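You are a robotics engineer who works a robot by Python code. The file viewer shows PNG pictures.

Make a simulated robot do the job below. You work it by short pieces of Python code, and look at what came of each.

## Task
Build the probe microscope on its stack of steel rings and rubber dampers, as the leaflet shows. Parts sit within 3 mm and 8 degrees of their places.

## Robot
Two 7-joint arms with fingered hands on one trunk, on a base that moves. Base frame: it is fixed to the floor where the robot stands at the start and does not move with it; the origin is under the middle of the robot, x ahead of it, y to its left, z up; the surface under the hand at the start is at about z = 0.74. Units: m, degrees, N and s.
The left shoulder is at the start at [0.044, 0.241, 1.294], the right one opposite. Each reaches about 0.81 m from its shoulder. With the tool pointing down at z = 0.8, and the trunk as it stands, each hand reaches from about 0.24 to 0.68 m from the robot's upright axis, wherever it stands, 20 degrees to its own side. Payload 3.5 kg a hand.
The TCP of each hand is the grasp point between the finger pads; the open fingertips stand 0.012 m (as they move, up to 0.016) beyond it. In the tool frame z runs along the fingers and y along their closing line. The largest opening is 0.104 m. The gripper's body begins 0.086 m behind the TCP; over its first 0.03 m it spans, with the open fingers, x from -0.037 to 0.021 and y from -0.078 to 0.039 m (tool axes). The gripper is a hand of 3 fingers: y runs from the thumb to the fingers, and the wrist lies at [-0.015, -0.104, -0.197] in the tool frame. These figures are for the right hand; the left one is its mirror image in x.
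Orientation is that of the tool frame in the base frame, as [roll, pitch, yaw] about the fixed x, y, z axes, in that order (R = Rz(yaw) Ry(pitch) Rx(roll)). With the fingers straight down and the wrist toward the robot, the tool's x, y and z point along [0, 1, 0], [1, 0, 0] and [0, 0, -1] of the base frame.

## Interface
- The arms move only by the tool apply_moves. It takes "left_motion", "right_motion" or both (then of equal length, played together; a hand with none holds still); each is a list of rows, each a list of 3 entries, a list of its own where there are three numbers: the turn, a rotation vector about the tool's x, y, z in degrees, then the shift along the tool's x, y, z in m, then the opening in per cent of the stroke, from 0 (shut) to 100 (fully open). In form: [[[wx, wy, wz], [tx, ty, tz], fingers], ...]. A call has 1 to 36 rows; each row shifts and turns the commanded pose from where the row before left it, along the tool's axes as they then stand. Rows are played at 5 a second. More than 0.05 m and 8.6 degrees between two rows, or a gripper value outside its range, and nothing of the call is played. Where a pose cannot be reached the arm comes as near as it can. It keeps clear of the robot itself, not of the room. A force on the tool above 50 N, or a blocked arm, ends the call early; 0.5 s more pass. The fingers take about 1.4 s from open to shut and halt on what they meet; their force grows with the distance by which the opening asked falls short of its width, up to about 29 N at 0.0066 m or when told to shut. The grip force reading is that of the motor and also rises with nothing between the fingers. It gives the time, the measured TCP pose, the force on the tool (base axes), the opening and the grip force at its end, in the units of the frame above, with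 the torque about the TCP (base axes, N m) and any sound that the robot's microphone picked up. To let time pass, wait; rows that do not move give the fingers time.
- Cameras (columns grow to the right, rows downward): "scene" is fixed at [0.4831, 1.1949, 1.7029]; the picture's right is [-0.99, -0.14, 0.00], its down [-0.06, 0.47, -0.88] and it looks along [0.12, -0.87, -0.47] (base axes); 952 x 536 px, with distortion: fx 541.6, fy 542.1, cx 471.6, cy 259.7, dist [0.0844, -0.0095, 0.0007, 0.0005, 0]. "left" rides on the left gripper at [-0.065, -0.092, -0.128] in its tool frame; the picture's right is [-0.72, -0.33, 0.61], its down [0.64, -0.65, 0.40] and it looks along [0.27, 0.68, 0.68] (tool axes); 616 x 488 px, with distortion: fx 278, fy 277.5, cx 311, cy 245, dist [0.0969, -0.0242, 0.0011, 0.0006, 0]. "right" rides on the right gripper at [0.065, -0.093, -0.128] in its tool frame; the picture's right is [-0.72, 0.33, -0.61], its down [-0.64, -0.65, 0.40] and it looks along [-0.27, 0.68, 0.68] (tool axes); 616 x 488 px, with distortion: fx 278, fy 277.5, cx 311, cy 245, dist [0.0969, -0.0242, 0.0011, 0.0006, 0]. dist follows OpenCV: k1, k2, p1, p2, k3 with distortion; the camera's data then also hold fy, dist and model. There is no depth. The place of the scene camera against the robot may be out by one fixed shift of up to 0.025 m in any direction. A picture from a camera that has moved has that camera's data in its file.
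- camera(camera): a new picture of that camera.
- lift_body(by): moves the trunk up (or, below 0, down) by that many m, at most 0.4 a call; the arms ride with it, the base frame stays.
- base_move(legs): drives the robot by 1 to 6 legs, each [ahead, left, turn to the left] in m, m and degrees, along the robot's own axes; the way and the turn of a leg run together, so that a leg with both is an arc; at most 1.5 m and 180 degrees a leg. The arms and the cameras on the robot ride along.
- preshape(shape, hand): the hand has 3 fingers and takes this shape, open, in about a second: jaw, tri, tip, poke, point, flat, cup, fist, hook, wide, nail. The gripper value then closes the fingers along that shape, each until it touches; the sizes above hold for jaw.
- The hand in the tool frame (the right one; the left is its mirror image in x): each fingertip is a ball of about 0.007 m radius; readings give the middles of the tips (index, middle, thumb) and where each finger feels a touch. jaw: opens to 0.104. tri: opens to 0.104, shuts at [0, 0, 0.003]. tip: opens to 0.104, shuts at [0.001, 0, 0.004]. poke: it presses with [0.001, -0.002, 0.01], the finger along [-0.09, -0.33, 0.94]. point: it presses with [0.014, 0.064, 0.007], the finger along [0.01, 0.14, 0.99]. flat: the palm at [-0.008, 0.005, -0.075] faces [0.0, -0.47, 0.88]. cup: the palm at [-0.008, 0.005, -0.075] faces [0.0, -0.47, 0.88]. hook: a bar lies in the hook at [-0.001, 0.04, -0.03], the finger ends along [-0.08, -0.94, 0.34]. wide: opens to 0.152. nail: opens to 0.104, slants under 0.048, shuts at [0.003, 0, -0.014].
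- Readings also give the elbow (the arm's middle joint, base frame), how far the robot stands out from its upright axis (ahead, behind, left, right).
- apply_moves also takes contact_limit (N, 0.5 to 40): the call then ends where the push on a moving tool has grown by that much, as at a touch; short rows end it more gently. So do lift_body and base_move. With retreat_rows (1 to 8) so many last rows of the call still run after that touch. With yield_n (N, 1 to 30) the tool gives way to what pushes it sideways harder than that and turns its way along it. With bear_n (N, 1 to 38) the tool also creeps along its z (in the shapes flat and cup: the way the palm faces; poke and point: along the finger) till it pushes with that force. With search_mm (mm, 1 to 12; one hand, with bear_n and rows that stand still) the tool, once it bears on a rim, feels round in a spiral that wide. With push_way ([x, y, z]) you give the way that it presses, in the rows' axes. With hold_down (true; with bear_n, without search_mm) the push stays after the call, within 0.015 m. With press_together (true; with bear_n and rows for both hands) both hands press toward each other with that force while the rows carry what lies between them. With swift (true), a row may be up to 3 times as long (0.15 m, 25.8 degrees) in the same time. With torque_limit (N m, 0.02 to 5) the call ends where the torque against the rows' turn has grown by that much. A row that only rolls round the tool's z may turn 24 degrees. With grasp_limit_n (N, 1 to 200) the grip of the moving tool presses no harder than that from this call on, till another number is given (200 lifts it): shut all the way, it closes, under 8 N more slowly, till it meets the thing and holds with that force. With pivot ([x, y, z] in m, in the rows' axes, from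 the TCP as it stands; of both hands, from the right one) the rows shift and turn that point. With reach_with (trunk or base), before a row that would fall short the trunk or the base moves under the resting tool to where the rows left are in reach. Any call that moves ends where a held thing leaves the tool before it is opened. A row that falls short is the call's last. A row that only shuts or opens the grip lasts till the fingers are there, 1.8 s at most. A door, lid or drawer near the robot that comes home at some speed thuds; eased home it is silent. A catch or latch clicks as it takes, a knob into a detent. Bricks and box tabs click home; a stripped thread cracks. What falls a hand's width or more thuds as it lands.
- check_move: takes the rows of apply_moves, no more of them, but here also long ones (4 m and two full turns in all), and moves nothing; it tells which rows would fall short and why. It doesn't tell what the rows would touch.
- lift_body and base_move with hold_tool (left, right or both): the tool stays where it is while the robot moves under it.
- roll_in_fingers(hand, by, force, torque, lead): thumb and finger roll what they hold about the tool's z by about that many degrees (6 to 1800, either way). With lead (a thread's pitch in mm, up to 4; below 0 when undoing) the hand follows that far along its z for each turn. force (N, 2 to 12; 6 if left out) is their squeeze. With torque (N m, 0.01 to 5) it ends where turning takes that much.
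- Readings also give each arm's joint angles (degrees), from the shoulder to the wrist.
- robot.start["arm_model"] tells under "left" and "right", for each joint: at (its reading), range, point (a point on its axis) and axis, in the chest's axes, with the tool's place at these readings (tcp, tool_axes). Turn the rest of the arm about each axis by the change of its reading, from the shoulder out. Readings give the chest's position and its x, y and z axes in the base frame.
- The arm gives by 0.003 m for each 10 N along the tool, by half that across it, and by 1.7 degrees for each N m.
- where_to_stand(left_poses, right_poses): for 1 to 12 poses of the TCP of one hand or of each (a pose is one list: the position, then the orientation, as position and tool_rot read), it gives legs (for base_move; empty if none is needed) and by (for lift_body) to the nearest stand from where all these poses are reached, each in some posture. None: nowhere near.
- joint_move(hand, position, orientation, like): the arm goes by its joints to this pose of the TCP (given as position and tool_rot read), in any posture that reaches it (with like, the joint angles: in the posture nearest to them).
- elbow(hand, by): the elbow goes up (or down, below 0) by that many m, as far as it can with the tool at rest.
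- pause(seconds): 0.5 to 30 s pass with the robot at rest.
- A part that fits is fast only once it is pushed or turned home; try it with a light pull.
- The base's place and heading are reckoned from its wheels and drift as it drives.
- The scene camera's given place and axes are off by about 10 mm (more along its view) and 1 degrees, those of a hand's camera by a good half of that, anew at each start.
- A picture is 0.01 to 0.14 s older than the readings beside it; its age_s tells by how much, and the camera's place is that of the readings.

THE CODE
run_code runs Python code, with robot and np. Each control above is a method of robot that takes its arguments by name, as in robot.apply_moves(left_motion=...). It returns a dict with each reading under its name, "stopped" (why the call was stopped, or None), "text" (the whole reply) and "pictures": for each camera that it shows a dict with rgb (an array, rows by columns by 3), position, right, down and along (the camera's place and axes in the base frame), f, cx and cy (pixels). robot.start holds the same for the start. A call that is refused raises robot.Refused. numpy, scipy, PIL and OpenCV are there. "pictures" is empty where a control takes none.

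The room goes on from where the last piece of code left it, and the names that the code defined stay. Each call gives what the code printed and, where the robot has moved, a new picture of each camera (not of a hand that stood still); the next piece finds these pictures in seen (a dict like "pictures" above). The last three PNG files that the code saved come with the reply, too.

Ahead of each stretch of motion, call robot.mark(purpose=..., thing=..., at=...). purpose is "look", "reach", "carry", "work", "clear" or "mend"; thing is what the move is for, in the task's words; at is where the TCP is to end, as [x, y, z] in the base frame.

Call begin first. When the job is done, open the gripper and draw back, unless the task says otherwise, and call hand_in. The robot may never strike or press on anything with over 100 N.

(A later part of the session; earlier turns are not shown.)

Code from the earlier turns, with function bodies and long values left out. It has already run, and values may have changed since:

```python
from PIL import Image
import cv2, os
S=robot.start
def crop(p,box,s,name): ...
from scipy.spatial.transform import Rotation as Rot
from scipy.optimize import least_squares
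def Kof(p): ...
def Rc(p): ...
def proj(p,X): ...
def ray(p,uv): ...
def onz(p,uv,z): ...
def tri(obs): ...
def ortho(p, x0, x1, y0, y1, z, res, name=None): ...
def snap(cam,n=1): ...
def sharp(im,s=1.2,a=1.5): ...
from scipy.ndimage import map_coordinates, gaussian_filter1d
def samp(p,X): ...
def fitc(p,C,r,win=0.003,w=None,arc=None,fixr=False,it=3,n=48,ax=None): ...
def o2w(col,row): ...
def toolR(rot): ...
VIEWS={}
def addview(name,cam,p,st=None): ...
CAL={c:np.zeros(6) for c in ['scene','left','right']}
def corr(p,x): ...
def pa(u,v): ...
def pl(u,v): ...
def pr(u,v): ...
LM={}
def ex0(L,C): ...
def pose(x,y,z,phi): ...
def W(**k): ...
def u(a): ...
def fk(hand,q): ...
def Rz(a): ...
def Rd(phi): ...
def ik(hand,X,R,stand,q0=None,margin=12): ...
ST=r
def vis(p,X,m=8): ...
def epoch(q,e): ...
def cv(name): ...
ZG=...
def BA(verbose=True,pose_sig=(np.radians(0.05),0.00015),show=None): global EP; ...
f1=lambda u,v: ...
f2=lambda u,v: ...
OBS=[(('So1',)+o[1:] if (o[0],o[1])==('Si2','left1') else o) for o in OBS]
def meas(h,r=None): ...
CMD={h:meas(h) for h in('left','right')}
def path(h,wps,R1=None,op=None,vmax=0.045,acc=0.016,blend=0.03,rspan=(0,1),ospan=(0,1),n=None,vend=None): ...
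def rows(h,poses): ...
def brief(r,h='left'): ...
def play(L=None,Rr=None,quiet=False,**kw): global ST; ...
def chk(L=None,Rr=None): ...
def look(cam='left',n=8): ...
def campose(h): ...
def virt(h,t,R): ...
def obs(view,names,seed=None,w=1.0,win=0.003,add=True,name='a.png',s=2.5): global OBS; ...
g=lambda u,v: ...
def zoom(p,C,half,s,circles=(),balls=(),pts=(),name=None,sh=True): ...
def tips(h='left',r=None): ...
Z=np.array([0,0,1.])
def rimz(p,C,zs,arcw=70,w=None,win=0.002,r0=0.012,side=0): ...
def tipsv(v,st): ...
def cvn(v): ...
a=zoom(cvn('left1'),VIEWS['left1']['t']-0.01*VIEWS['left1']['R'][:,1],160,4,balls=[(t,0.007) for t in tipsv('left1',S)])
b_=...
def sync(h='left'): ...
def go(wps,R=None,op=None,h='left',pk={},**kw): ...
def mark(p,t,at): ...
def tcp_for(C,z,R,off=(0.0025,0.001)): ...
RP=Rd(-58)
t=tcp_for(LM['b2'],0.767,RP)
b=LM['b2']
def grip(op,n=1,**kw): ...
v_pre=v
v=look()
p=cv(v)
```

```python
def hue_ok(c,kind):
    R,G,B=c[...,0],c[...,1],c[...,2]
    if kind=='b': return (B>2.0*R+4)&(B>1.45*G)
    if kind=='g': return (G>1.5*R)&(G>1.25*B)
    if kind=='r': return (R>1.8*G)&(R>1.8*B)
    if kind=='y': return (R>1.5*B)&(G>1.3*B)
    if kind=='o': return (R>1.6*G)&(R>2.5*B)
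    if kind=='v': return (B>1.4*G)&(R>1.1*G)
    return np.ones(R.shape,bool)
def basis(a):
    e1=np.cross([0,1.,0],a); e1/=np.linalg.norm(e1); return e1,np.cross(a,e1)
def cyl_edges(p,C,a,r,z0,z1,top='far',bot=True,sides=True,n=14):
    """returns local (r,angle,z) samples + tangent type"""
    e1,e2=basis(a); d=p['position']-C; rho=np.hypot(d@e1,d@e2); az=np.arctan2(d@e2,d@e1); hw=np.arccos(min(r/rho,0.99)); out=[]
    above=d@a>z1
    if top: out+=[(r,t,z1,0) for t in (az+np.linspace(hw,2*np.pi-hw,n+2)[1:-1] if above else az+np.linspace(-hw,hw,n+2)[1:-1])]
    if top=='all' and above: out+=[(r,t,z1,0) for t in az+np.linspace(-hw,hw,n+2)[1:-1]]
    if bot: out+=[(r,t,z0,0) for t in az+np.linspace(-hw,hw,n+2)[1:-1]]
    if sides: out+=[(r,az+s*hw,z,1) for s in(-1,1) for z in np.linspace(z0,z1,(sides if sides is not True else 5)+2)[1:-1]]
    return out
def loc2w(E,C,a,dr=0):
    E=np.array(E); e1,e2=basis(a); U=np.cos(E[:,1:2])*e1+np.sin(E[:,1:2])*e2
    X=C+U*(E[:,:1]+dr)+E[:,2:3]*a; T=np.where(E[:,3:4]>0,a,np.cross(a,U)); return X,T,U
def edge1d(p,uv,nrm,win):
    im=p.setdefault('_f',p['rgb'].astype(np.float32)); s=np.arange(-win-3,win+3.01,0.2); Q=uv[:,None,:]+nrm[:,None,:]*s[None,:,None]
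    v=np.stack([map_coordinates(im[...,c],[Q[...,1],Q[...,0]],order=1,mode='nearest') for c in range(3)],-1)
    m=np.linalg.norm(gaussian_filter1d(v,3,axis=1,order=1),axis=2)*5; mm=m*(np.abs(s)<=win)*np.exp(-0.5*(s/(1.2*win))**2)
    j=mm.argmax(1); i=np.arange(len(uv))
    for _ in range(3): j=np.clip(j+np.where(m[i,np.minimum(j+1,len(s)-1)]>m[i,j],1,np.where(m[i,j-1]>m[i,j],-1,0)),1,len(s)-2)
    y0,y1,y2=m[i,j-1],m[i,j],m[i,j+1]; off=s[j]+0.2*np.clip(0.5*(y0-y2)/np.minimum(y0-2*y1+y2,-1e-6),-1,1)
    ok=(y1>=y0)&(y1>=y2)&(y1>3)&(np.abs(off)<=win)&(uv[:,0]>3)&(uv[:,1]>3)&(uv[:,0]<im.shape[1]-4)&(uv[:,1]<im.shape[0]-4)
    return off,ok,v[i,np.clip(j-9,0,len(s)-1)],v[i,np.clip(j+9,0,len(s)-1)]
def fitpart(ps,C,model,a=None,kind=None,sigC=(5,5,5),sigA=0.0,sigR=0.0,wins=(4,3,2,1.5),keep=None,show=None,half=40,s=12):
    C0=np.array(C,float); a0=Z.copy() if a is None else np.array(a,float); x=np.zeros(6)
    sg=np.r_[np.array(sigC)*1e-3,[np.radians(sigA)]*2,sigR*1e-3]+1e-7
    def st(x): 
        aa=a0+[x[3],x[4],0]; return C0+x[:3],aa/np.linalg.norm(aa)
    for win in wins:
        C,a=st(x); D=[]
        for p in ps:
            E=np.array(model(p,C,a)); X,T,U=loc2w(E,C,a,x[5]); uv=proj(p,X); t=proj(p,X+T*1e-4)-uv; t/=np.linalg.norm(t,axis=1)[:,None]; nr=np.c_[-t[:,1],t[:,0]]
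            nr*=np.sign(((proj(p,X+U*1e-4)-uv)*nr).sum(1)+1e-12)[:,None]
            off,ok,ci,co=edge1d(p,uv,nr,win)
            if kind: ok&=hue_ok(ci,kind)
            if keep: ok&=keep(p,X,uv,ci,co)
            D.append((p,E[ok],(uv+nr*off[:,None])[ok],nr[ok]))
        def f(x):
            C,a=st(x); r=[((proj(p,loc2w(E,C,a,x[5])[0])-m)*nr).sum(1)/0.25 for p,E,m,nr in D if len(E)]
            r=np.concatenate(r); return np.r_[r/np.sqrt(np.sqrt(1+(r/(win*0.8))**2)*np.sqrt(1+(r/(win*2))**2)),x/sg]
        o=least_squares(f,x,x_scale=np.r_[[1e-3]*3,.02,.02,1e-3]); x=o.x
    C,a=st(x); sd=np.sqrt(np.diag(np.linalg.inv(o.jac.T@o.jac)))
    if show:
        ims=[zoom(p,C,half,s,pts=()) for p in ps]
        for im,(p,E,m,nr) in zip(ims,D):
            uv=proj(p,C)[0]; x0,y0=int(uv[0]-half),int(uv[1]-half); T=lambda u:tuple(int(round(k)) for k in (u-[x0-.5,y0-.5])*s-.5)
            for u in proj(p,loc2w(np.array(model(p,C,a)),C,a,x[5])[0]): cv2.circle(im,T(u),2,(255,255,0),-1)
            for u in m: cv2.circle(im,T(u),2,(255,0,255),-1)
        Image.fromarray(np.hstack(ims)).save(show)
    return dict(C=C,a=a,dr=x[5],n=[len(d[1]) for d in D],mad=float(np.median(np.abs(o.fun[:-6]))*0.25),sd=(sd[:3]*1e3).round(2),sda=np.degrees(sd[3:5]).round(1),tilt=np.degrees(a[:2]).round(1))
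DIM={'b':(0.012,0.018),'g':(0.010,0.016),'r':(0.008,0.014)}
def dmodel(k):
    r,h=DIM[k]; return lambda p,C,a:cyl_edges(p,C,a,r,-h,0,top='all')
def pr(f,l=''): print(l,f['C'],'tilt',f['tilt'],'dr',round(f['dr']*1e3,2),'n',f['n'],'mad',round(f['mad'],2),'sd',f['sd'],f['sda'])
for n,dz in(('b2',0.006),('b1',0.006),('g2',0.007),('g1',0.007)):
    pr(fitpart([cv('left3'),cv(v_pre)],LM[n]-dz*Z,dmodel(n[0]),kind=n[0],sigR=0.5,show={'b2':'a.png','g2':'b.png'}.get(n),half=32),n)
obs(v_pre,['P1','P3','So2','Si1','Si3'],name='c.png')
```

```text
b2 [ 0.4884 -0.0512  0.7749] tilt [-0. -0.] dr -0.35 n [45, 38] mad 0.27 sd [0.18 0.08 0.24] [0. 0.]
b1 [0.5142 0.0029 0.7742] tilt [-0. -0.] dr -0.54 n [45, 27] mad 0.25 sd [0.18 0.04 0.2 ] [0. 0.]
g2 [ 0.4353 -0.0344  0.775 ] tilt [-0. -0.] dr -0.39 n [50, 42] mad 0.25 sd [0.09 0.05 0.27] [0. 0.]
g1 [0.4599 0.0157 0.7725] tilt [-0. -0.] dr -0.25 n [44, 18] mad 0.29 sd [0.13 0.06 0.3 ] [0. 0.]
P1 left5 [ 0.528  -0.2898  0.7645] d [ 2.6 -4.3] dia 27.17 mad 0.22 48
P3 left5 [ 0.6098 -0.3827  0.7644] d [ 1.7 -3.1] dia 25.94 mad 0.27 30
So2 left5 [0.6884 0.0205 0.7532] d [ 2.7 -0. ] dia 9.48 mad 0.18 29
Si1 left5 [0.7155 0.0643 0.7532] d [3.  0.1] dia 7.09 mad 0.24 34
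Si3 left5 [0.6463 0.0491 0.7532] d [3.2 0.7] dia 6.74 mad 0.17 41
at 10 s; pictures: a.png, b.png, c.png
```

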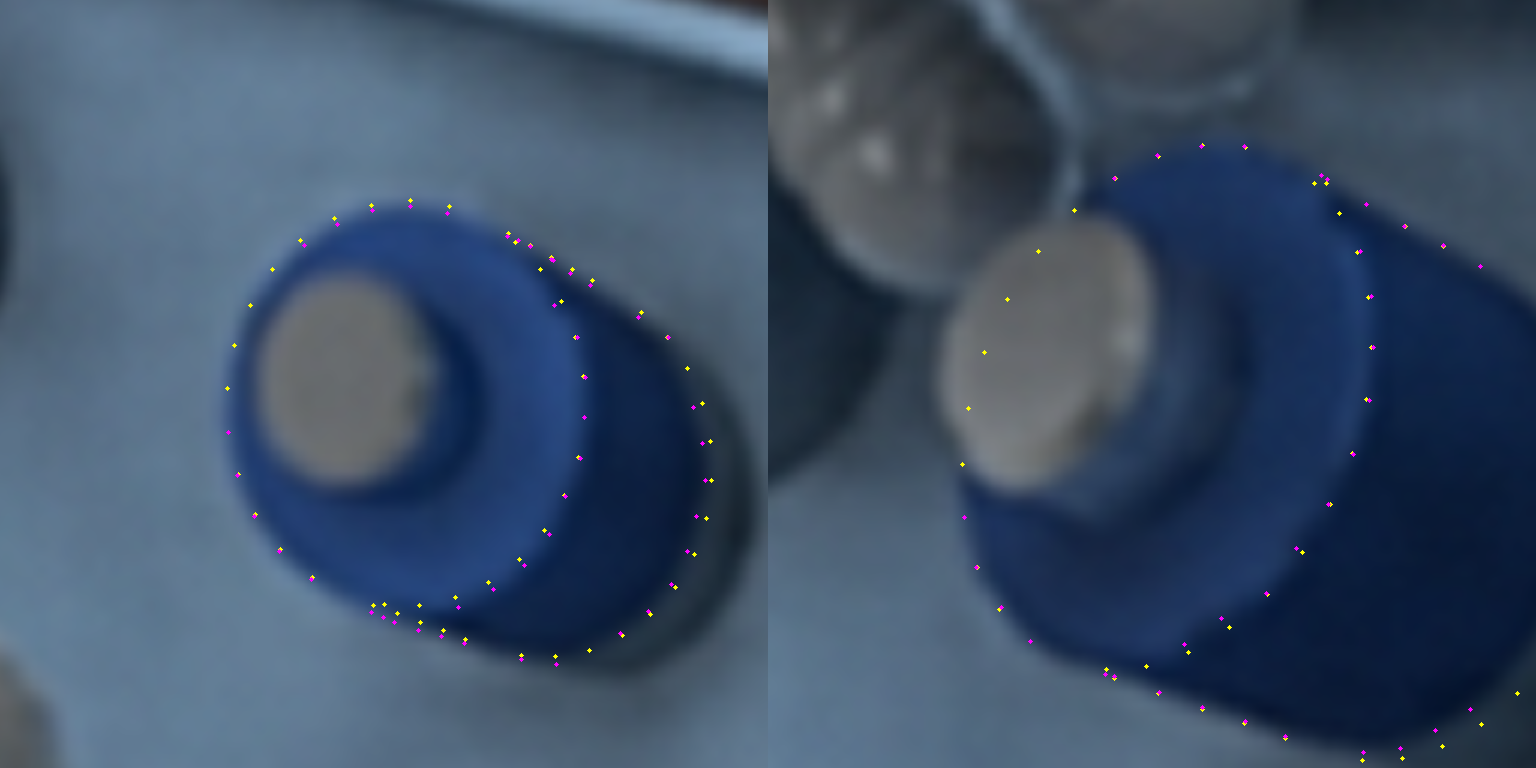

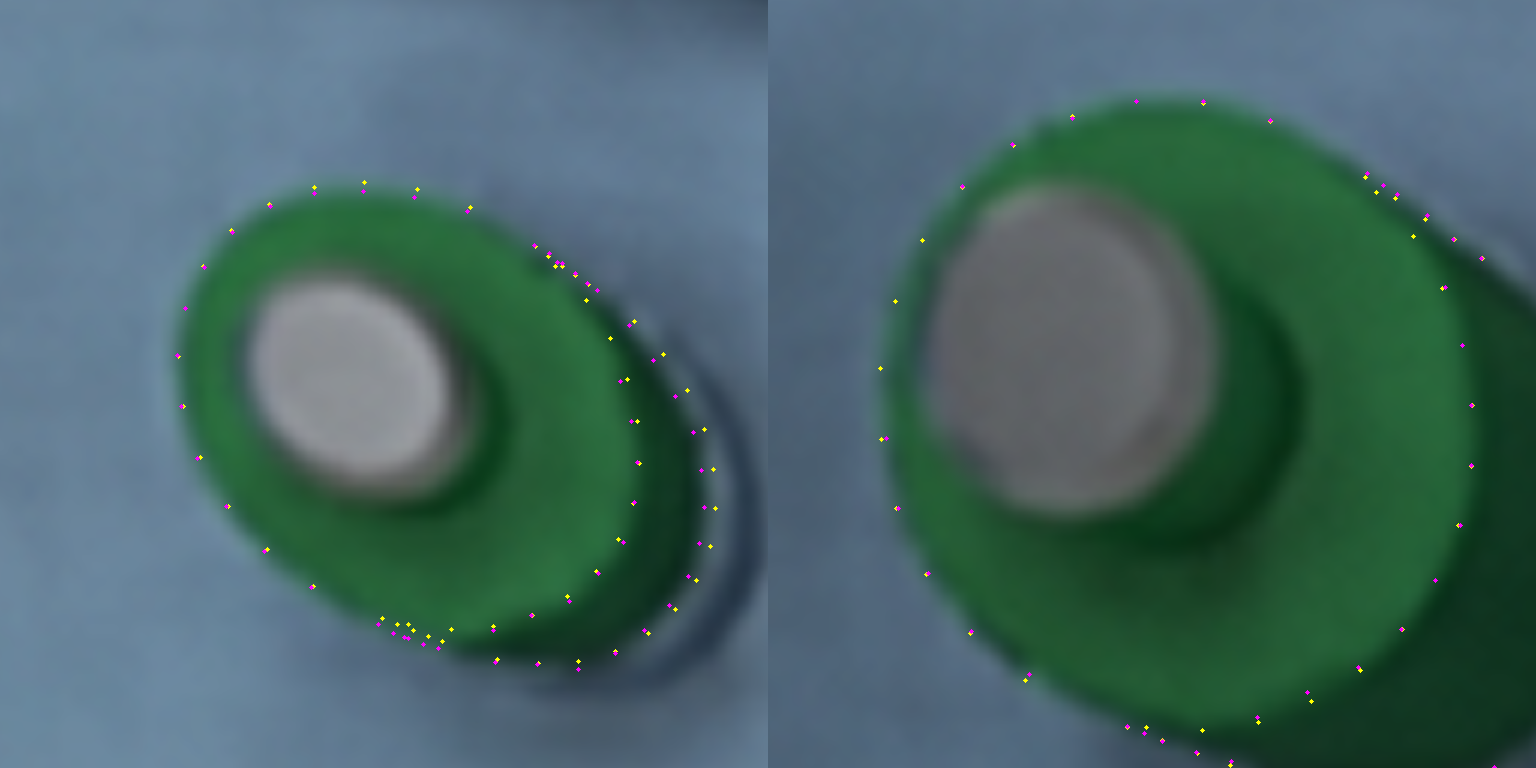

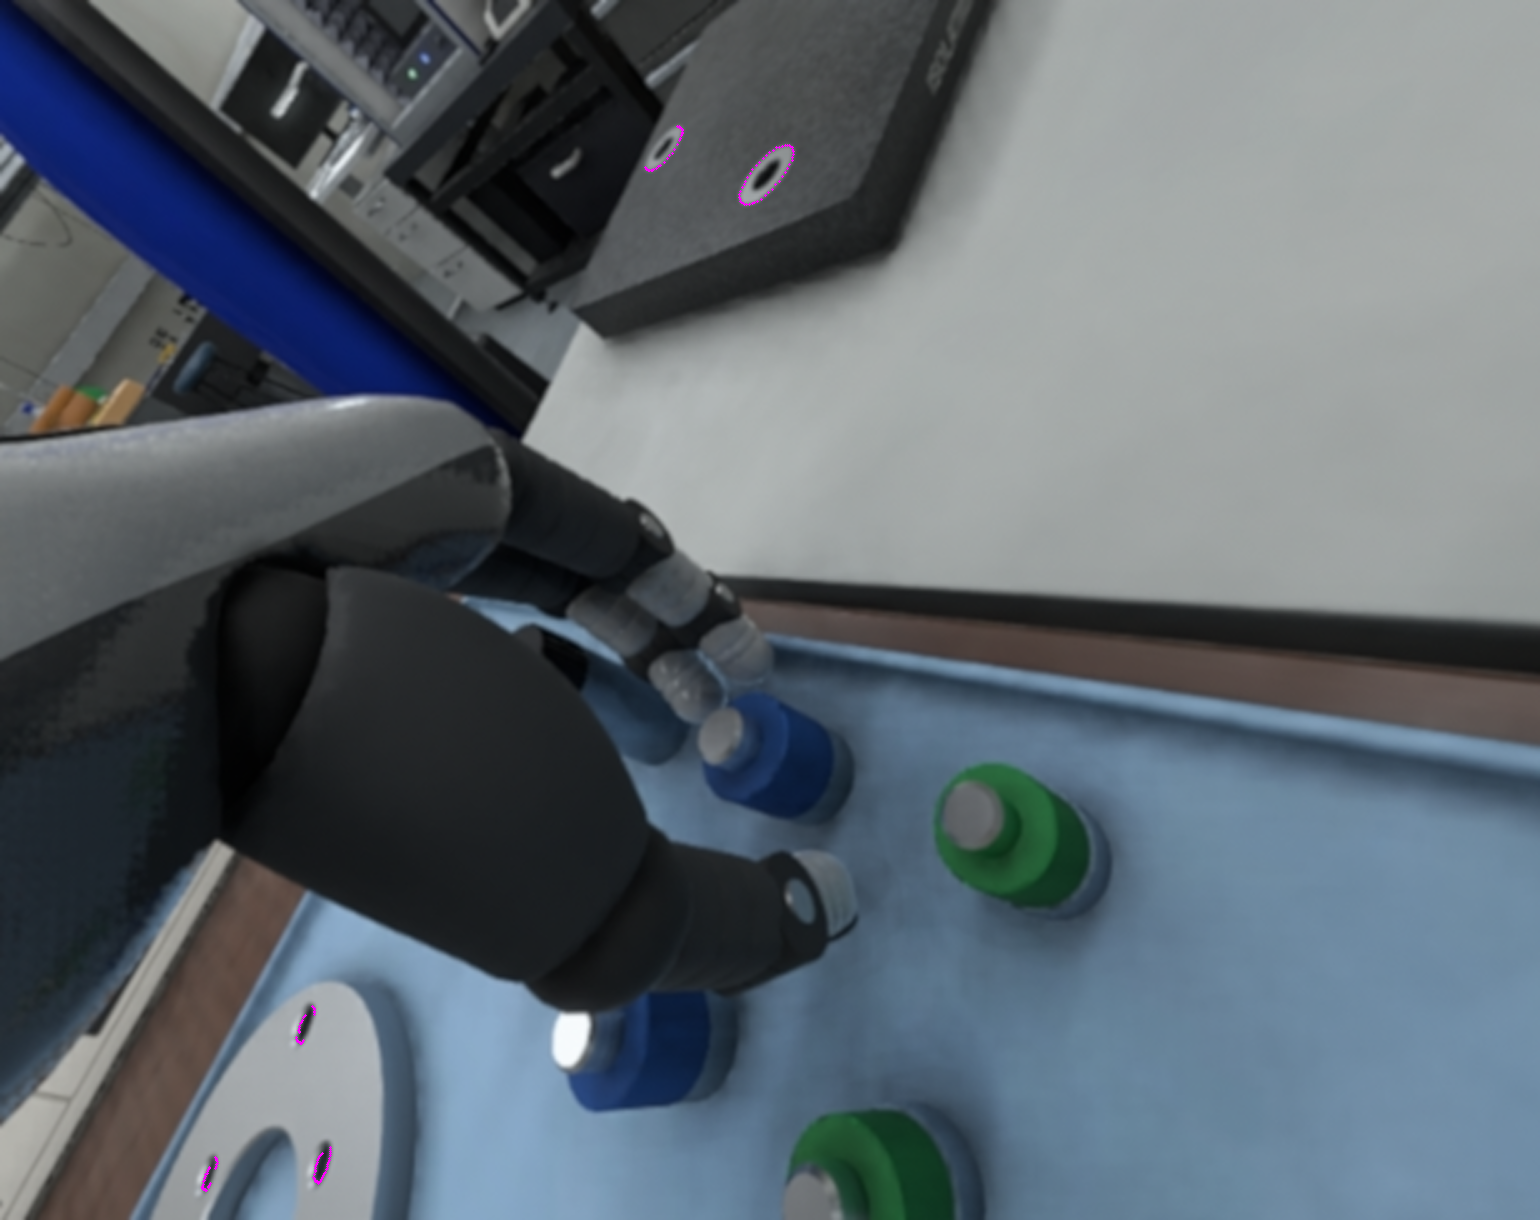

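```python
def obsd(view,n,w=1.0,C=None,show=None):
    """damper body-top centre as a landmark n+'c' """
    global OBS
    p=cv(view); C=LM.get(n+'c',LM[n]-0.006*Z) if C is None else C
    f=fitpart([p],C,dmodel(n[0]),kind=n[0],sigC=(5,5,0.3),sigR=0.4,show=show)
    OBS=[o for o in OBS if (o[0],o[1])!=(n+'c',view)]+[(n+'c',view,proj(p,f['C'])[0],w)]; pr(f,n+' '+view); return f
DIM={'b':(0.0118,0.0172),'g':(0.0098,0.015),'r':(0.008,0.014)}
OBS=[o for o in OBS if not(o[0] in('b1','b2','g1','g2') and o[1]=='left3')]
for n in['b1','b2','g1','g2']:
    for vv in['left','left3','left5']: obsd(vv,n,w=0.7 if vv=='left' else 1)
for n in['b1','b2']: obsd('right',n,w=0.7)
obsd('right4','b2',w=0.5)
ZG+=[['b1c','b2c','b3c'],['g1c','g2c','g3c'],['r1c','r2c','r3c']]
BA(pose_sig=(np.radians(0.1),0.0004),show=['P1','P2','P3','b1c','b2c','g1c','g2c','Si1','k'])
```

```text
b1 left [0.5149 0.0038 0.772 ] tilt [0. 0.] dr 0.06 n [37] mad 0.1 sd [0.21 0.08 0.3 ] [0. 0.]
b1 left3 [0.5154 0.0033 0.7719] tilt [-0. -0.] dr 0.04 n [46] mad 0.17 sd [0.19 0.04 0.3 ] [0. 0.]
b1 left5 [0.5168 0.0031 0.772 ] tilt [0. 0.] dr 0.04 n [29] mad 0.06 sd [0.32 0.08 0.28] [0. 0.]
b2 left [ 0.4898 -0.0511  0.772 ] tilt [0. 0.] dr 0.18 n [38] mad 0.16 sd [0.18 0.1  0.3 ] [0. 0.]
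b2 left3 [ 0.4899 -0.0515  0.7719] tilt [-0.  0.] dr 0.03 n [44] mad 0.13 sd [0.16 0.08 0.3 ] [0. 0.]
b2 left5 [ 0.4913 -0.0525  0.7719] tilt [-0. -0.] dr 0.16 n [44] mad 0.12 sd [0.25 0.11 0.28] [0. 0.]
g1 left [0.4608 0.0165 0.7702] tilt [-0. -0.] dr 0.16 n [42] mad 0.19 sd [0.17 0.08 0.3 ] [0. 0.]
g1 left3 [0.4607 0.0161 0.7701] tilt [-0. -0.] dr 0.05 n [43] mad 0.15 sd [0.11 0.06 0.3 ] [0. 0.]
g1 left5 [0.4616 0.0159 0.7702] tilt [ 0. -0.] dr 0.21 n [26] mad 0.09 sd [0.18 0.12 0.29] [0. 0.]
g2 left [ 0.4363 -0.0346  0.7702] tilt [-0.  0.] dr 0.09 n [42] mad 0.19 sd [0.13 0.09 0.3 ] [0. 0.]
g2 left3 [ 0.4365 -0.0347  0.7701] tilt [-0.  0.] dr 0.02 n [50] mad 0.16 sd [0.08 0.05 0.3 ] [0. 0.]
g2 left5 [ 0.4372 -0.0355  0.7702] tilt [-0. -0.] dr 0.21 n [47] mad 0.13 sd [0.12 0.06 0.29] [0. 0.]
b1 right [0.5154 0.0029 0.772 ] tilt [-0. -0.] dr 0.04 n [43] mad 0.08 sd [0.14 0.14 0.3 ] [0. 0.]
b2 right [ 0.4898 -0.0521  0.772 ] tilt [-0. -0.] dr 0.15 n [42] mad 0.11 sd [0.13 0.09 0.3 ] [0. 0.]
b2 right4 [ 0.4896 -0.0499  0.772 ] tilt [ 0. -0.] dr 0.08 n [44] mad 0.16 sd [0.26 0.79 0.29] [0. 0.]
scene [-0.06  0.79  0.12] [ 12.3   8.1 -10.4] sd [0.14 0.17 0.16] [5.2 4.8 5.3]
left [-0.15 -0.1   0.45] [ 5.2  0.1 14.7] sd [0.1  0.12 0.12] [1.5 2.2 1.9]
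right [0.08 0.26 0.38] [ 2.5 -0.4 -1.5] sd [0.14 0.13 0.11] [2.6 1.3 1.4]
EP [ 0.0008 -0.0008 -0.0004] cost 45.22490521962811 132
left 35 med 0.11 bad [('k', 1.2)] [-0.04  0.01 -0.04][-0.  -0.1  0. ]
left1 11 med 0.19 bad [] [0.09 0.06 0.08][-0.2  0.3 -0.1]
left2 6 med 0.25 bad [] [ 0.05 -0.08  0.1 ][ 0.2  0.  -0.1]
left3 12 med 0.11 bad [('p2', 1.1)] [-0.07 -0.02 -0.05][-0.3 -0.5 -0.1]
left5 9 med 0.16 bad [] [-0.03  0.03 -0.06][0.3 0.3 0.3]
right 18 med 0.1 bad [] [-0.06  0.06  0.02][ 0.  -0.  -0.2]
right1 2 med 0.06 bad [] [ 0.04 -0.03 -0.02][0. 0. 0.]
right2 1 med 0.03 bad [] [-0.04 -0.02 -0.05][ 0.1 -0.1 -0. ]
right4 4 med 0.12 bad [] [ 0.06 -0.    0.07][-0.1  0.1  0.2]
scene 31 med 0.15 bad [] 
scene1 3 med 0.06 bad [] 
P1 [ 0.525  -0.2865  0.7649] [0.7 1.  2.8]
P2 [ 0.4852 -0.4045  0.7649] [0.7 1.  2.8]
P3 [ 0.6073 -0.3802  0.7649] [0.8 0.9 2.8]
b1c [0.5149 0.0014 0.7722] [1.1 1.3 2.8]
b2c [ 0.4895 -0.0533  0.7721] [1.  1.2 2.8]
g1c [0.4604 0.0141 0.7702] [1.2 1.3 2.8]
g2c [ 0.4363 -0.0367  0.7702] [1.  1.3 2.8]
Si1 [0.7105 0.0618 0.7546] [1.4 1.4 2.8]
k [ 0.5468 -0.0707  0.7952] [1.1 1.2 2.8]
at 10 s; pictures: none, as the robot has not moved
```

```python
sync(); t0,R0=meas('left'); offb=LM['b2c']-t0; print(offb)
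tgt=LM['P3']-offb; tgt[2]=0.791
mark('carry','blue damper',[tgt[0],tgt[1],0.777])
ps=path('left',[t0+[0,0,0.058],[tgt[0],tgt[1],0.83],tgt],R0,0,blend=0.035,acc=0.011); print(len(ps)); r=play(ps)
vl=look('left'); vr=look('right')
t,R=meas('left'); Cg=t+offb
Image.fromarray(np.hstack([zoom(cv(v),Cg-0.012*Z,h,380/h,circles=[(Cg,0.0118),(Cg-0.0172*Z,0.0118),(LM['P3'],0.0131,(0,255,0))]) for v,h in((vl,60),(vr,35))])).save('a.png')
```

```text
[ 0.0008 -0.0026  0.0055]
14
t=13.6 left stop=None pos=[ 0.6061 -0.3783  0.7911] rot=[179.9, -0.1, 32.2] err=[-0.4 -0.7  0.1] [0. 0. 0.] F=[0.3, 0.5, -0.1] M=[-0.01, -0.01, 0.04] open=0.0161 grip=8.5
   tips [[-0.0062, 0.0169, 0.0037], [0.0109, 0.0126, 0.0023], [0.0008, -0.0151, 0.0027]] q [50.5, 9.6, -26.5, 64.7, 29.6, -63.2, -8.7] elb [0.3721, -0.077, 0.9628]
   > left_touch: [[-0.0056, 0.0131, 0.0043], [0.0066, 0.0081, 0.0027], [-0.0012, -0.0106, 0.0028]]
   > left joints allow a turn about the tool's z of: [40.0, -90.0]
at 14 s; pictures: scene, left, a.png
```

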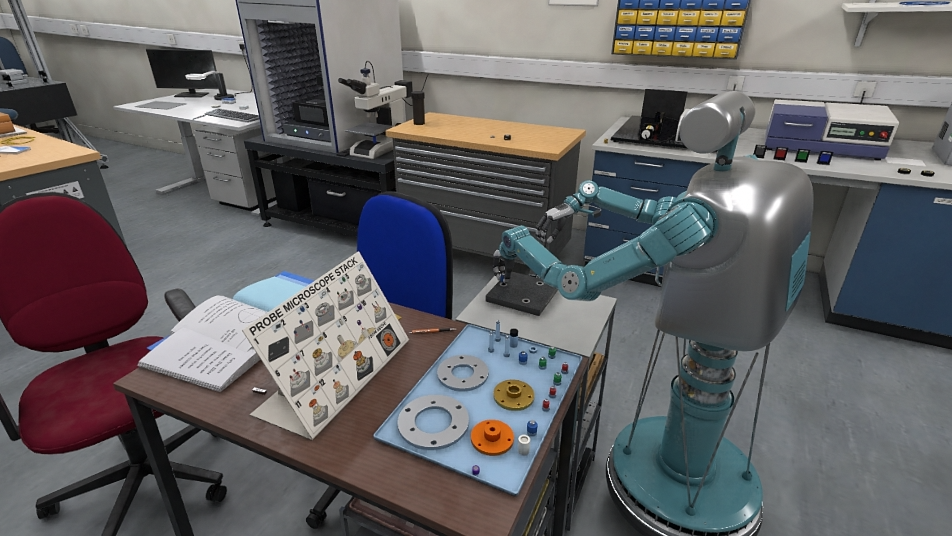

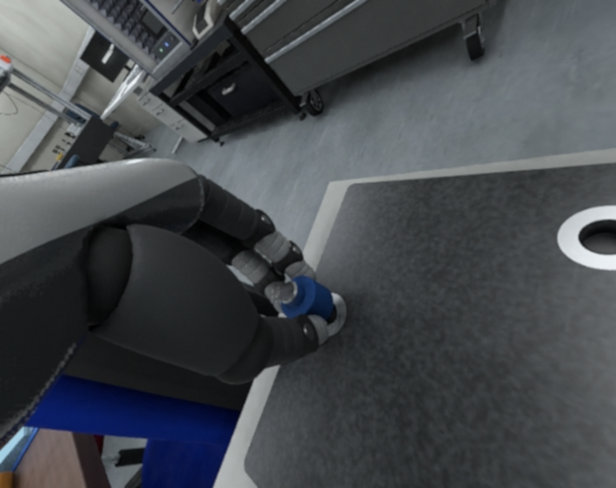

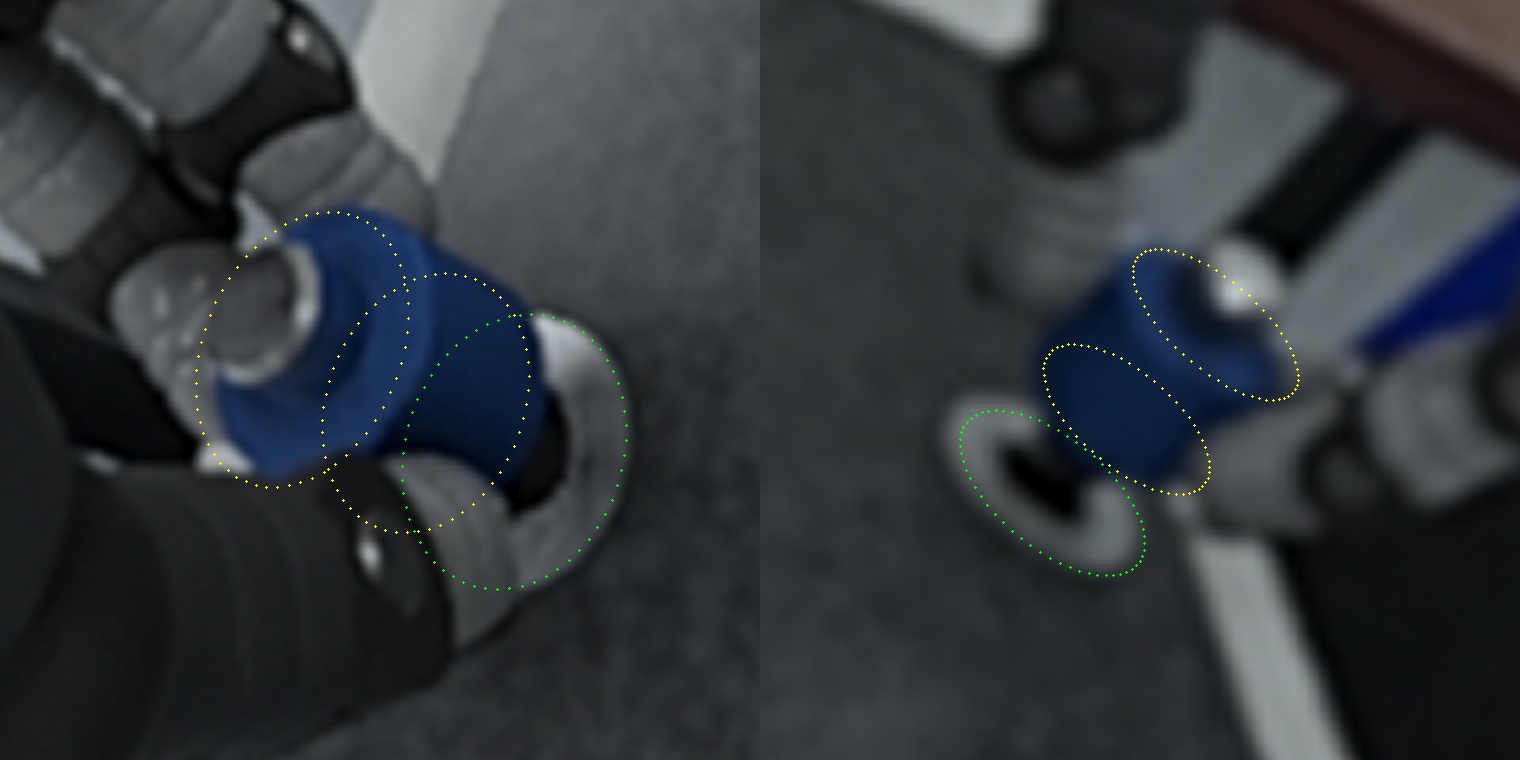

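```python
def regview(view,circles,wins=(4,2.5,1.5),sig=(0.12,0.6),show=None,s=2.5,keep=None,verbose=True):
    """circles: (C,r,sign,weight[,arc]); sign=+1: inside brighter, -1: inside darker, 0: any"""
    V=VIEWS[view]; V['p'].setdefault('_f',V['p']['rgb'].astype(np.float32)); base=corr(V['p'],CAL[V['cam']]); x=np.zeros(6); sg=np.r_[[np.radians(sig[0])]*3,[sig[1]*1e-3]*3]
    for win in wins:
        p=corr(base,x); XX=[];MM=[];NN=[];WW=[]
        for c in circles:
            C,r,sign,w=c[:4]
            if not vis(p,C,-60): continue
            n=int(np.clip(2*np.pi*r*p['f']/np.linalg.norm(C-p['position'])/3,12,70)); a=np.linspace(0,2*np.pi,n,endpoint=False)
            if len(c)>4:
                az=np.arctan2(*(p['position']-C)[1::-1]); a=az+np.radians(np.linspace(c[4][0],c[4][1],max(6,int(n*(c[4][1]-c[4][0])/360))))
            X,T,U=loc2w([(r,t,0,0) for t in a],np.array(C),Z); uv=proj(p,X); t=proj(p,X+T*1e-4)-uv; t/=np.linalg.norm(t,axis=1)[:,None]; nr=np.c_[-t[:,1],t[:,0]]; nr*=np.sign(((proj(p,X+U*1e-4)-uv)*nr).sum(1))[:,None]
            off,ok,ci,co=edge1d(p,uv,nr,win); d=ci.mean(1)-co.mean(1)
            ok&=(sign*d>12) if sign else (np.abs(ci-co).max(1)>12)
            if sign>0: ok&=(ci.max(1)-ci.min(1)<0.25*ci.max(1))
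            if keep: ok&=keep(p,X,uv,ci,co)
            XX.append(X[ok]);MM.append((uv+nr*off[:,None])[ok]);NN.append(nr[ok]);WW.append(np.full(ok.sum(),w))
        X,M,N,Wt=map(np.concatenate,(XX,MM,NN,WW))
        def f(x):
            r=((proj(corr(base,x),X)-M)*N).sum(1)/0.3; return np.r_[Wt*r/np.sqrt(np.sqrt(1+(r/(win*0.8))**2)*np.sqrt(1+(r/(win*2))**2)),x/sg]
        o=least_squares(f,x,x_scale=sg); x=o.x
    V['d']=x; p=corr(base,x); res=((proj(p,X)-M)*N).sum(1)
    if verbose: print('reg',view,np.degrees(x[:3]).round(2),(x[3:]*1e3).round(1),'n',[len(k) for k in XX],'mad',np.median(np.abs(res)).round(2))
    if show:
        im=cv2.resize(p['rgb'],None,fx=s,fy=s,interpolation=cv2.INTER_CUBIC)
        for u,e in zip(M,res): cv2.circle(im,tuple(int(round(k)) for k in (u+.5)*s-.5),1,(0,255,0) if abs(e)<0.6 else (255,0,0),-1)
        Image.fromarray(im).save(show)
    return p
def socks(t=None): return [(LM[n],0.0132,1,1.0 if n==t else 0.4) for n in['P1','P2','P3']]
print(ST['right_position'],ST['right_tool_rot'],ST['chest position'])
pL=regview(vl,socks('P3'),show='b.png'); pR=regview(vr,socks('P3'),show='c.png')
f=fitpart([pL,pR],Cg,dmodel('b'),kind='b',sigA=4,sigC=(3,3,1),show='a.png',half=32); pr(f)
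tip=f['C']-f['a']*0.024; print('stud tip',tip,'to socket',((LM['P3']-tip)*1e3).round(2))
```

```text
[0.4752, -0.5276, 0.8729] [156.0, -0.4, 125.8] [0.0278, -0.1943, 1.1751]
reg left7 [-0.    0.04  0.04] [-0.1 -0.1  0.3] n [26, 23] mad 0.08
reg right8 [ 0.09 -0.13  0.1 ] [ 0.4  0.6 -0.1] n [19, 26, 18] mad 0.11
 [ 0.6055 -0.3819  0.7959] tilt [-1.6 -1.9] dr 0.0 n [35, 45] mad 0.23 sd [0.1  0.06 0.11] [0.3 0.4]
stud tip [ 0.6062 -0.3811  0.7719] to socket [ 1.06  0.9  -7.03]
at 14 s; pictures: b.png, c.png, a.png
```

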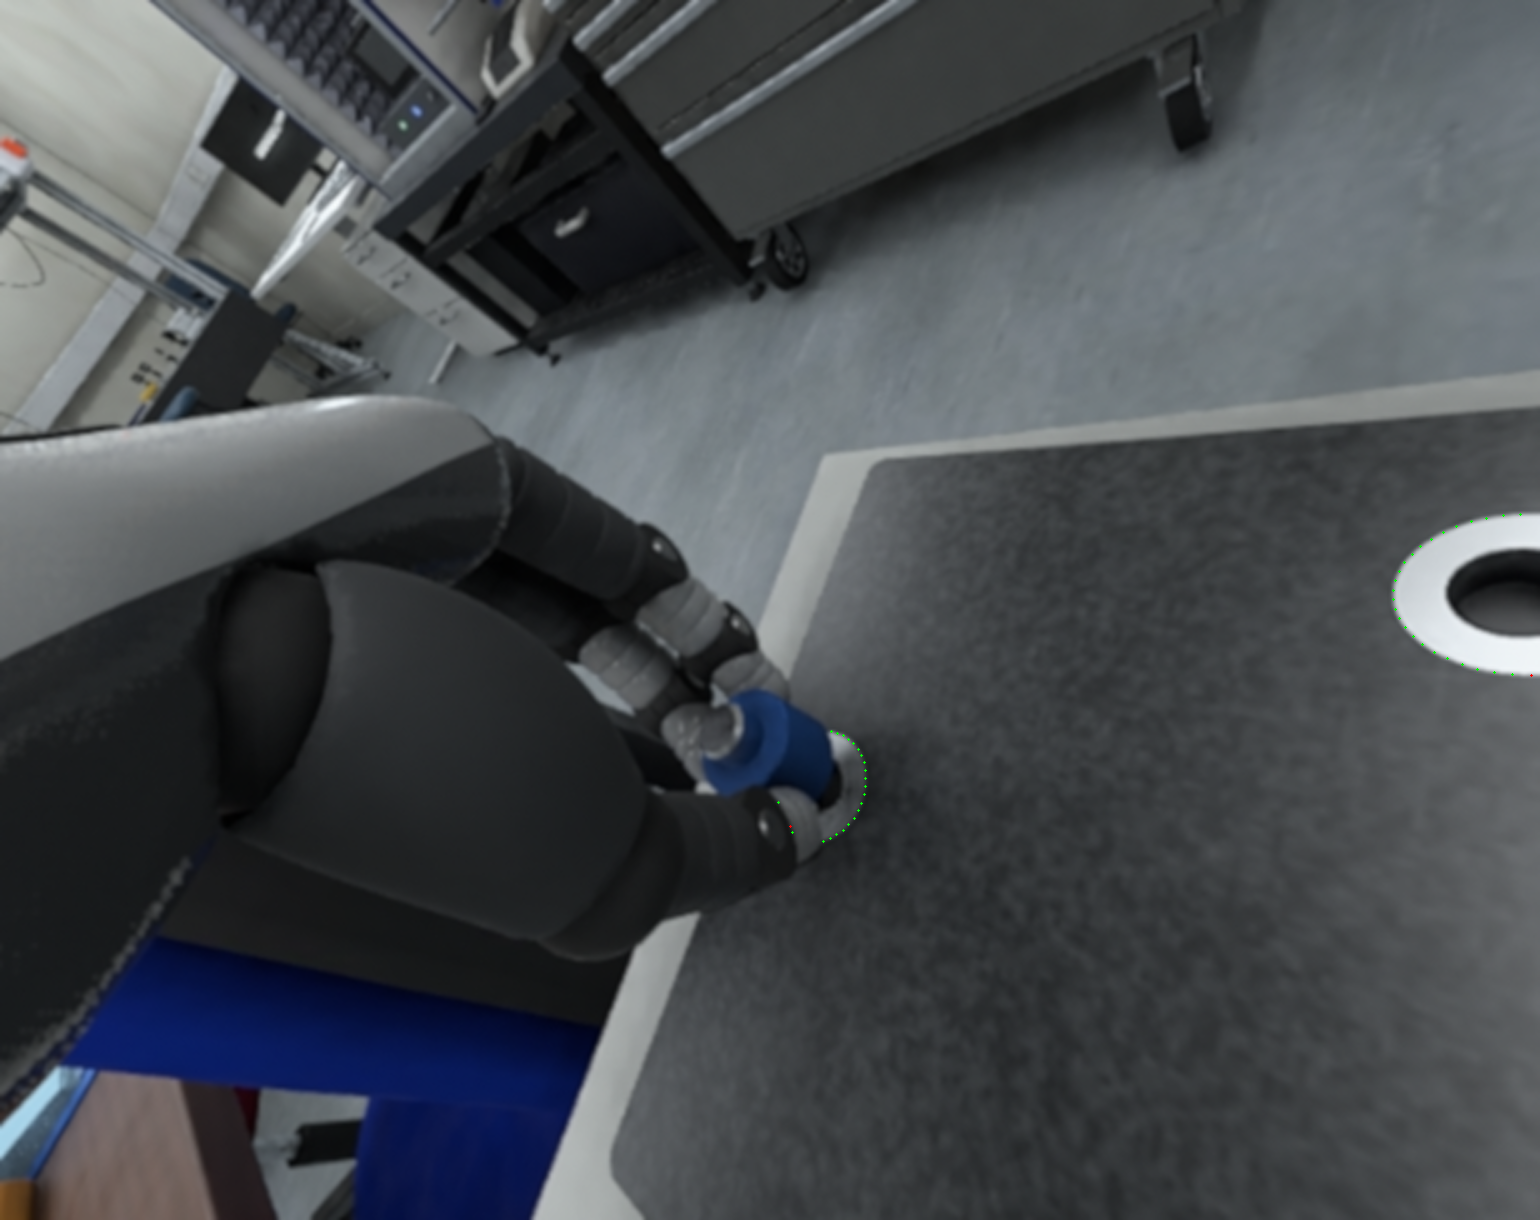

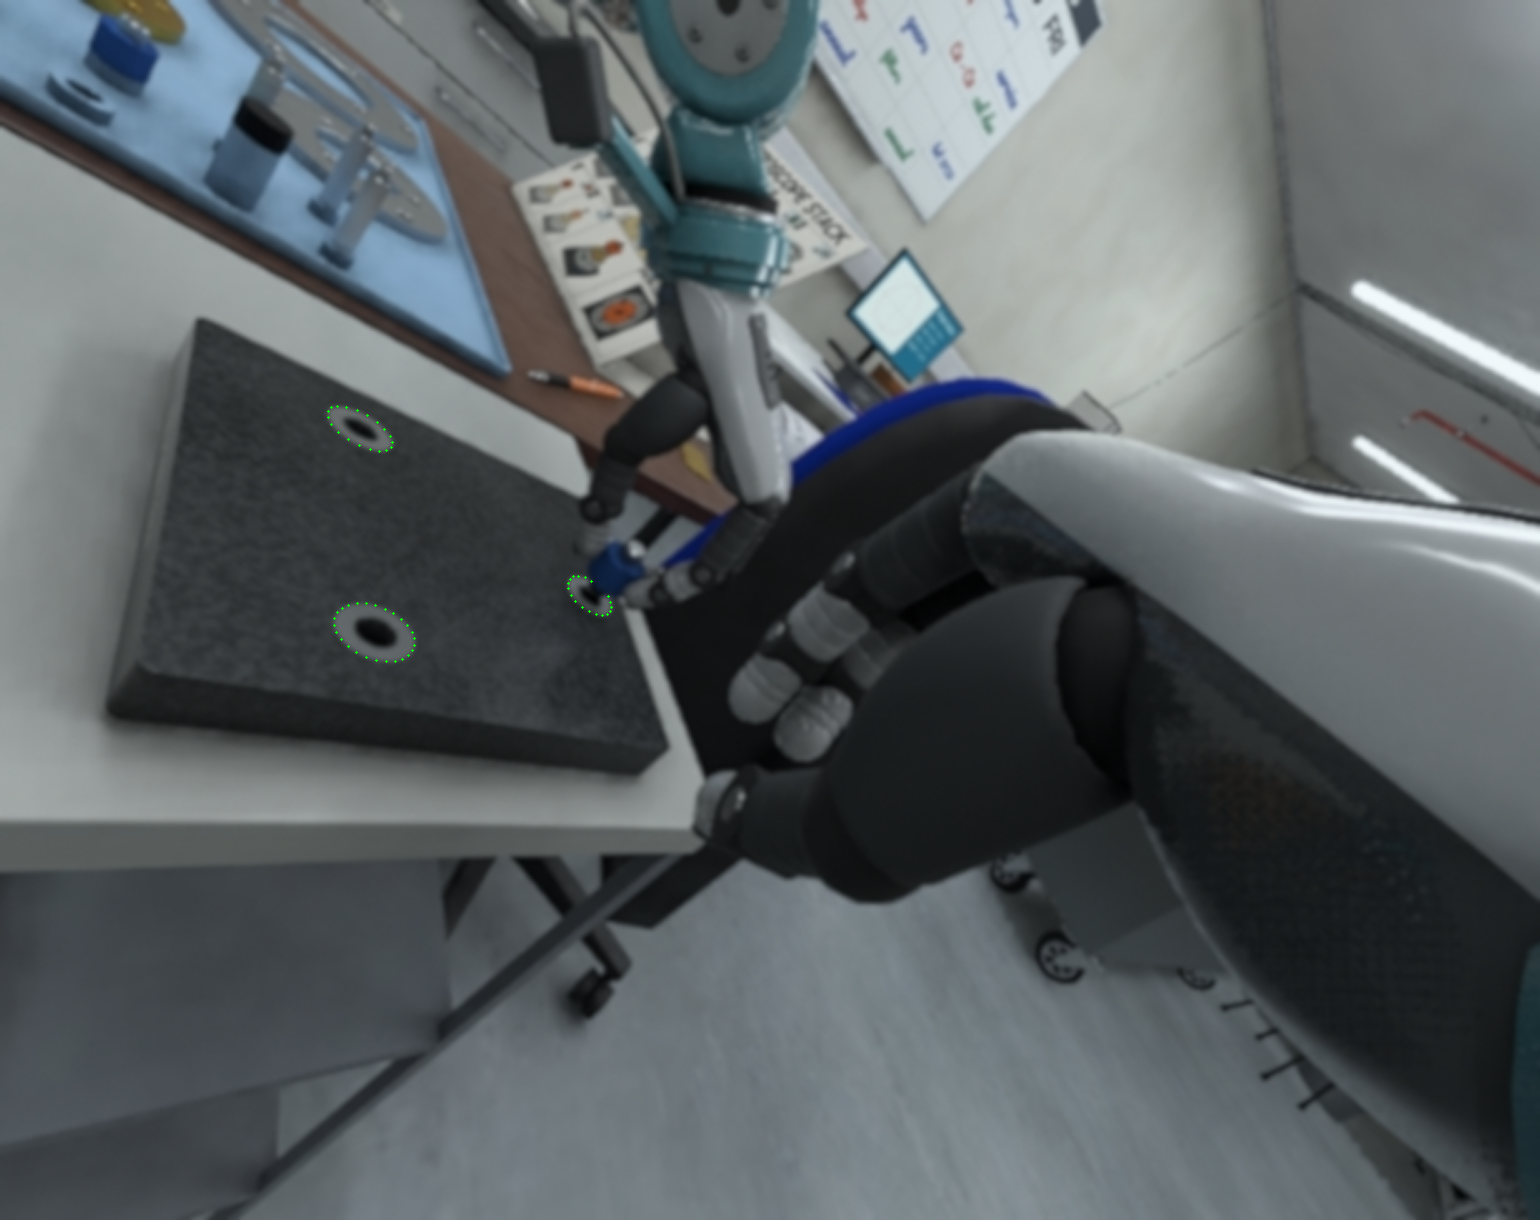

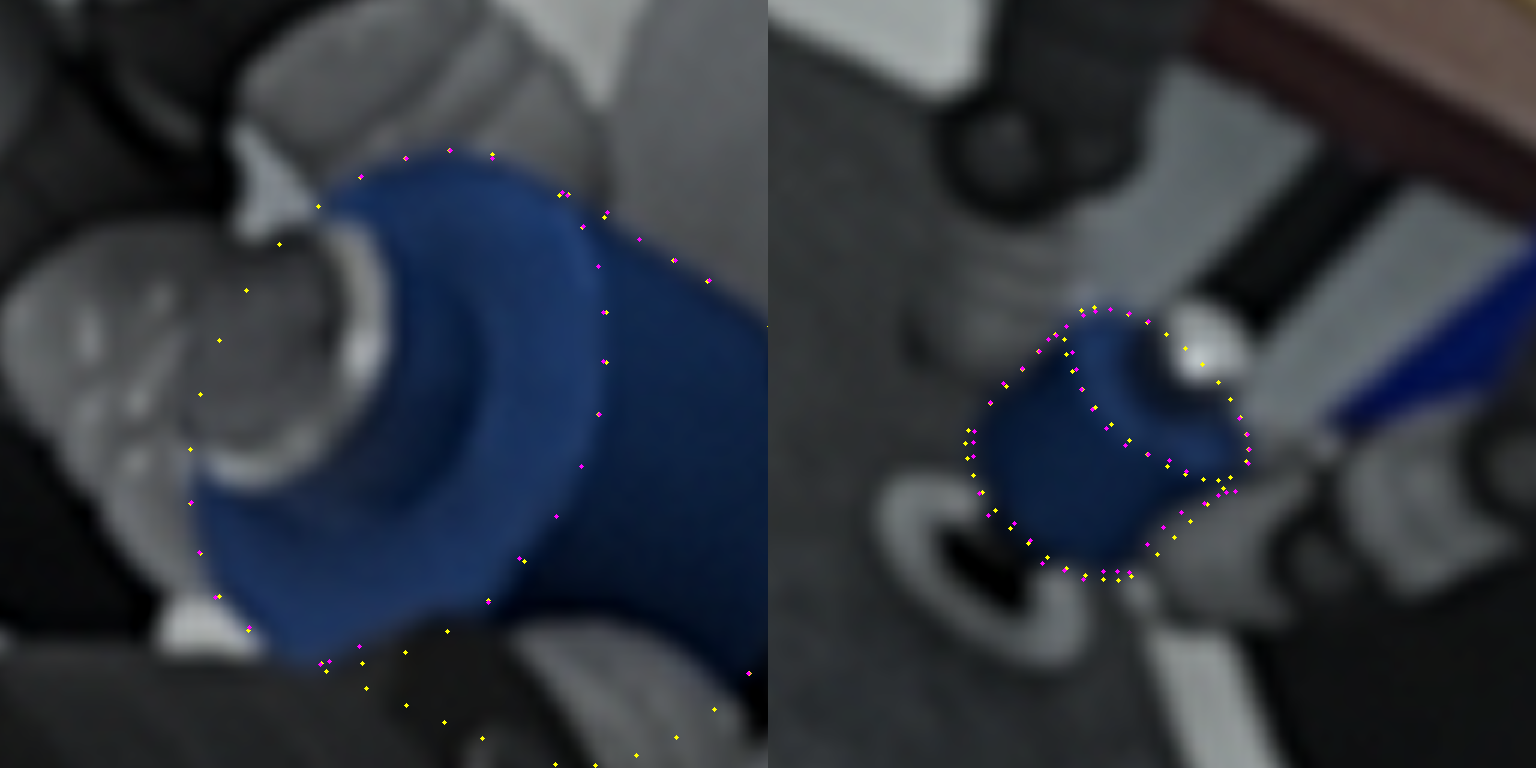

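```python
def rot_to(a,b):
    v=np.cross(a,b); s=np.linalg.norm(v); return np.eye(3) if s<1e-9 else Rot.from_rotvec(v/s*np.arctan2(s,a@b)).as_matrix()
def aligned(tip,a,target,k=1.0,yaw=0):
    """hand pose that puts part point 'tip' on target's xy (same height), axis upright"""
    t,R=meas('left'); Q=Rz(yaw)@Rot.from_rotvec(Rot.from_matrix(rot_to(a,Z)).as_rotvec()*k).as_matrix()
    new=np.array([target[0],target[1],tip[2]]); return new+Q@(t-tip),Q@R
def lower(t,R,steps,lim=4,op=0,**kw):
    sync(); return play([(t-Z*d,R,op) for d in steps],contact_limit=lim,**kw)
t1,R1=aligned(tip,f['a'],LM['P3'])
mark('carry','blue damper',t1-0.014*Z)
r=lower(t1,R1,[0.002,0.004,0.006,0.009,0.012,0.014,0.0155])
print('went down',(t1[2]-meas('left')[0][2])*1e3)
vl=look('left'); vr=look('right'); pL=regview(vl,socks('P3')); pR=regview(vr,socks('P3'))
f=fitpart([pL,pR],LM['P3']+0.0172*Z+Z*max(0,0.0138-(t1[2]-meas('left')[0][2])),dmodel('b'),kind='b',sigA=4,sigC=(3,3,1),show='a.png',half=45,s=8); pr(f); print((f['C']-LM['P3'])*1e3)
```

```text
t=15.8 left stop=stopped in row 7 (left hand): the force on the tool changed by as much as was asked; the commanded pose now lies on the row's line, as far along as the tool got pos=[ 0.6083 -0.3775  0.7773] rot=[179.1, 2.2, 32.0] err=[ 0.6 -0.8  1.8] [ 0.  -0.1 -0.2] F=[0.0, 0.4, 1.4] M=[0.03, 0.02, 0.02] open=0.0149 grip=12.2
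   tips [[-0.0062, 0.0169, 0.0037], [0.0105, 0.0121, 0.0041], [-0.0001, -0.0158, 0.0025]] q [50.0, 9.5, -25.2, 61.5, 32.6, -60.2, -11.3] elb [0.3749, -0.076, 0.9638]
   > left_touch: [[-0.0049, 0.013, 0.0043], [0.0063, 0.0084, 0.0036], [-0.002, -0.0105, 0.0043]]
   > left joints allow a turn about the tool's z of: [30.0, -90.0]
   > stopped in row 7 (left hand): the force on the tool changed by as much as was asked; the commanded pose now lies on the row's line, as far along as the tool got
went down 13.688517482552065
reg left9 [-0.02 -0.17  0.09] [ 1.5 -0.1  0.2] n [25, 7] mad 0.12
reg right10 [ 0.11 -0.09  0.05] [0.4 0.6 0.2] n [19, 26, 0] mad 0.1
 [ 0.6072 -0.3804  0.7831] tilt [-0.3 -1.1] dr -0.0 n [34, 41] mad 0.23 sd [0.11 0.06 0.12] [0.3 0.4]
[-0.0878 -0.1611 18.21  ]
at 16 s; pictures: scene, left, a.png
```

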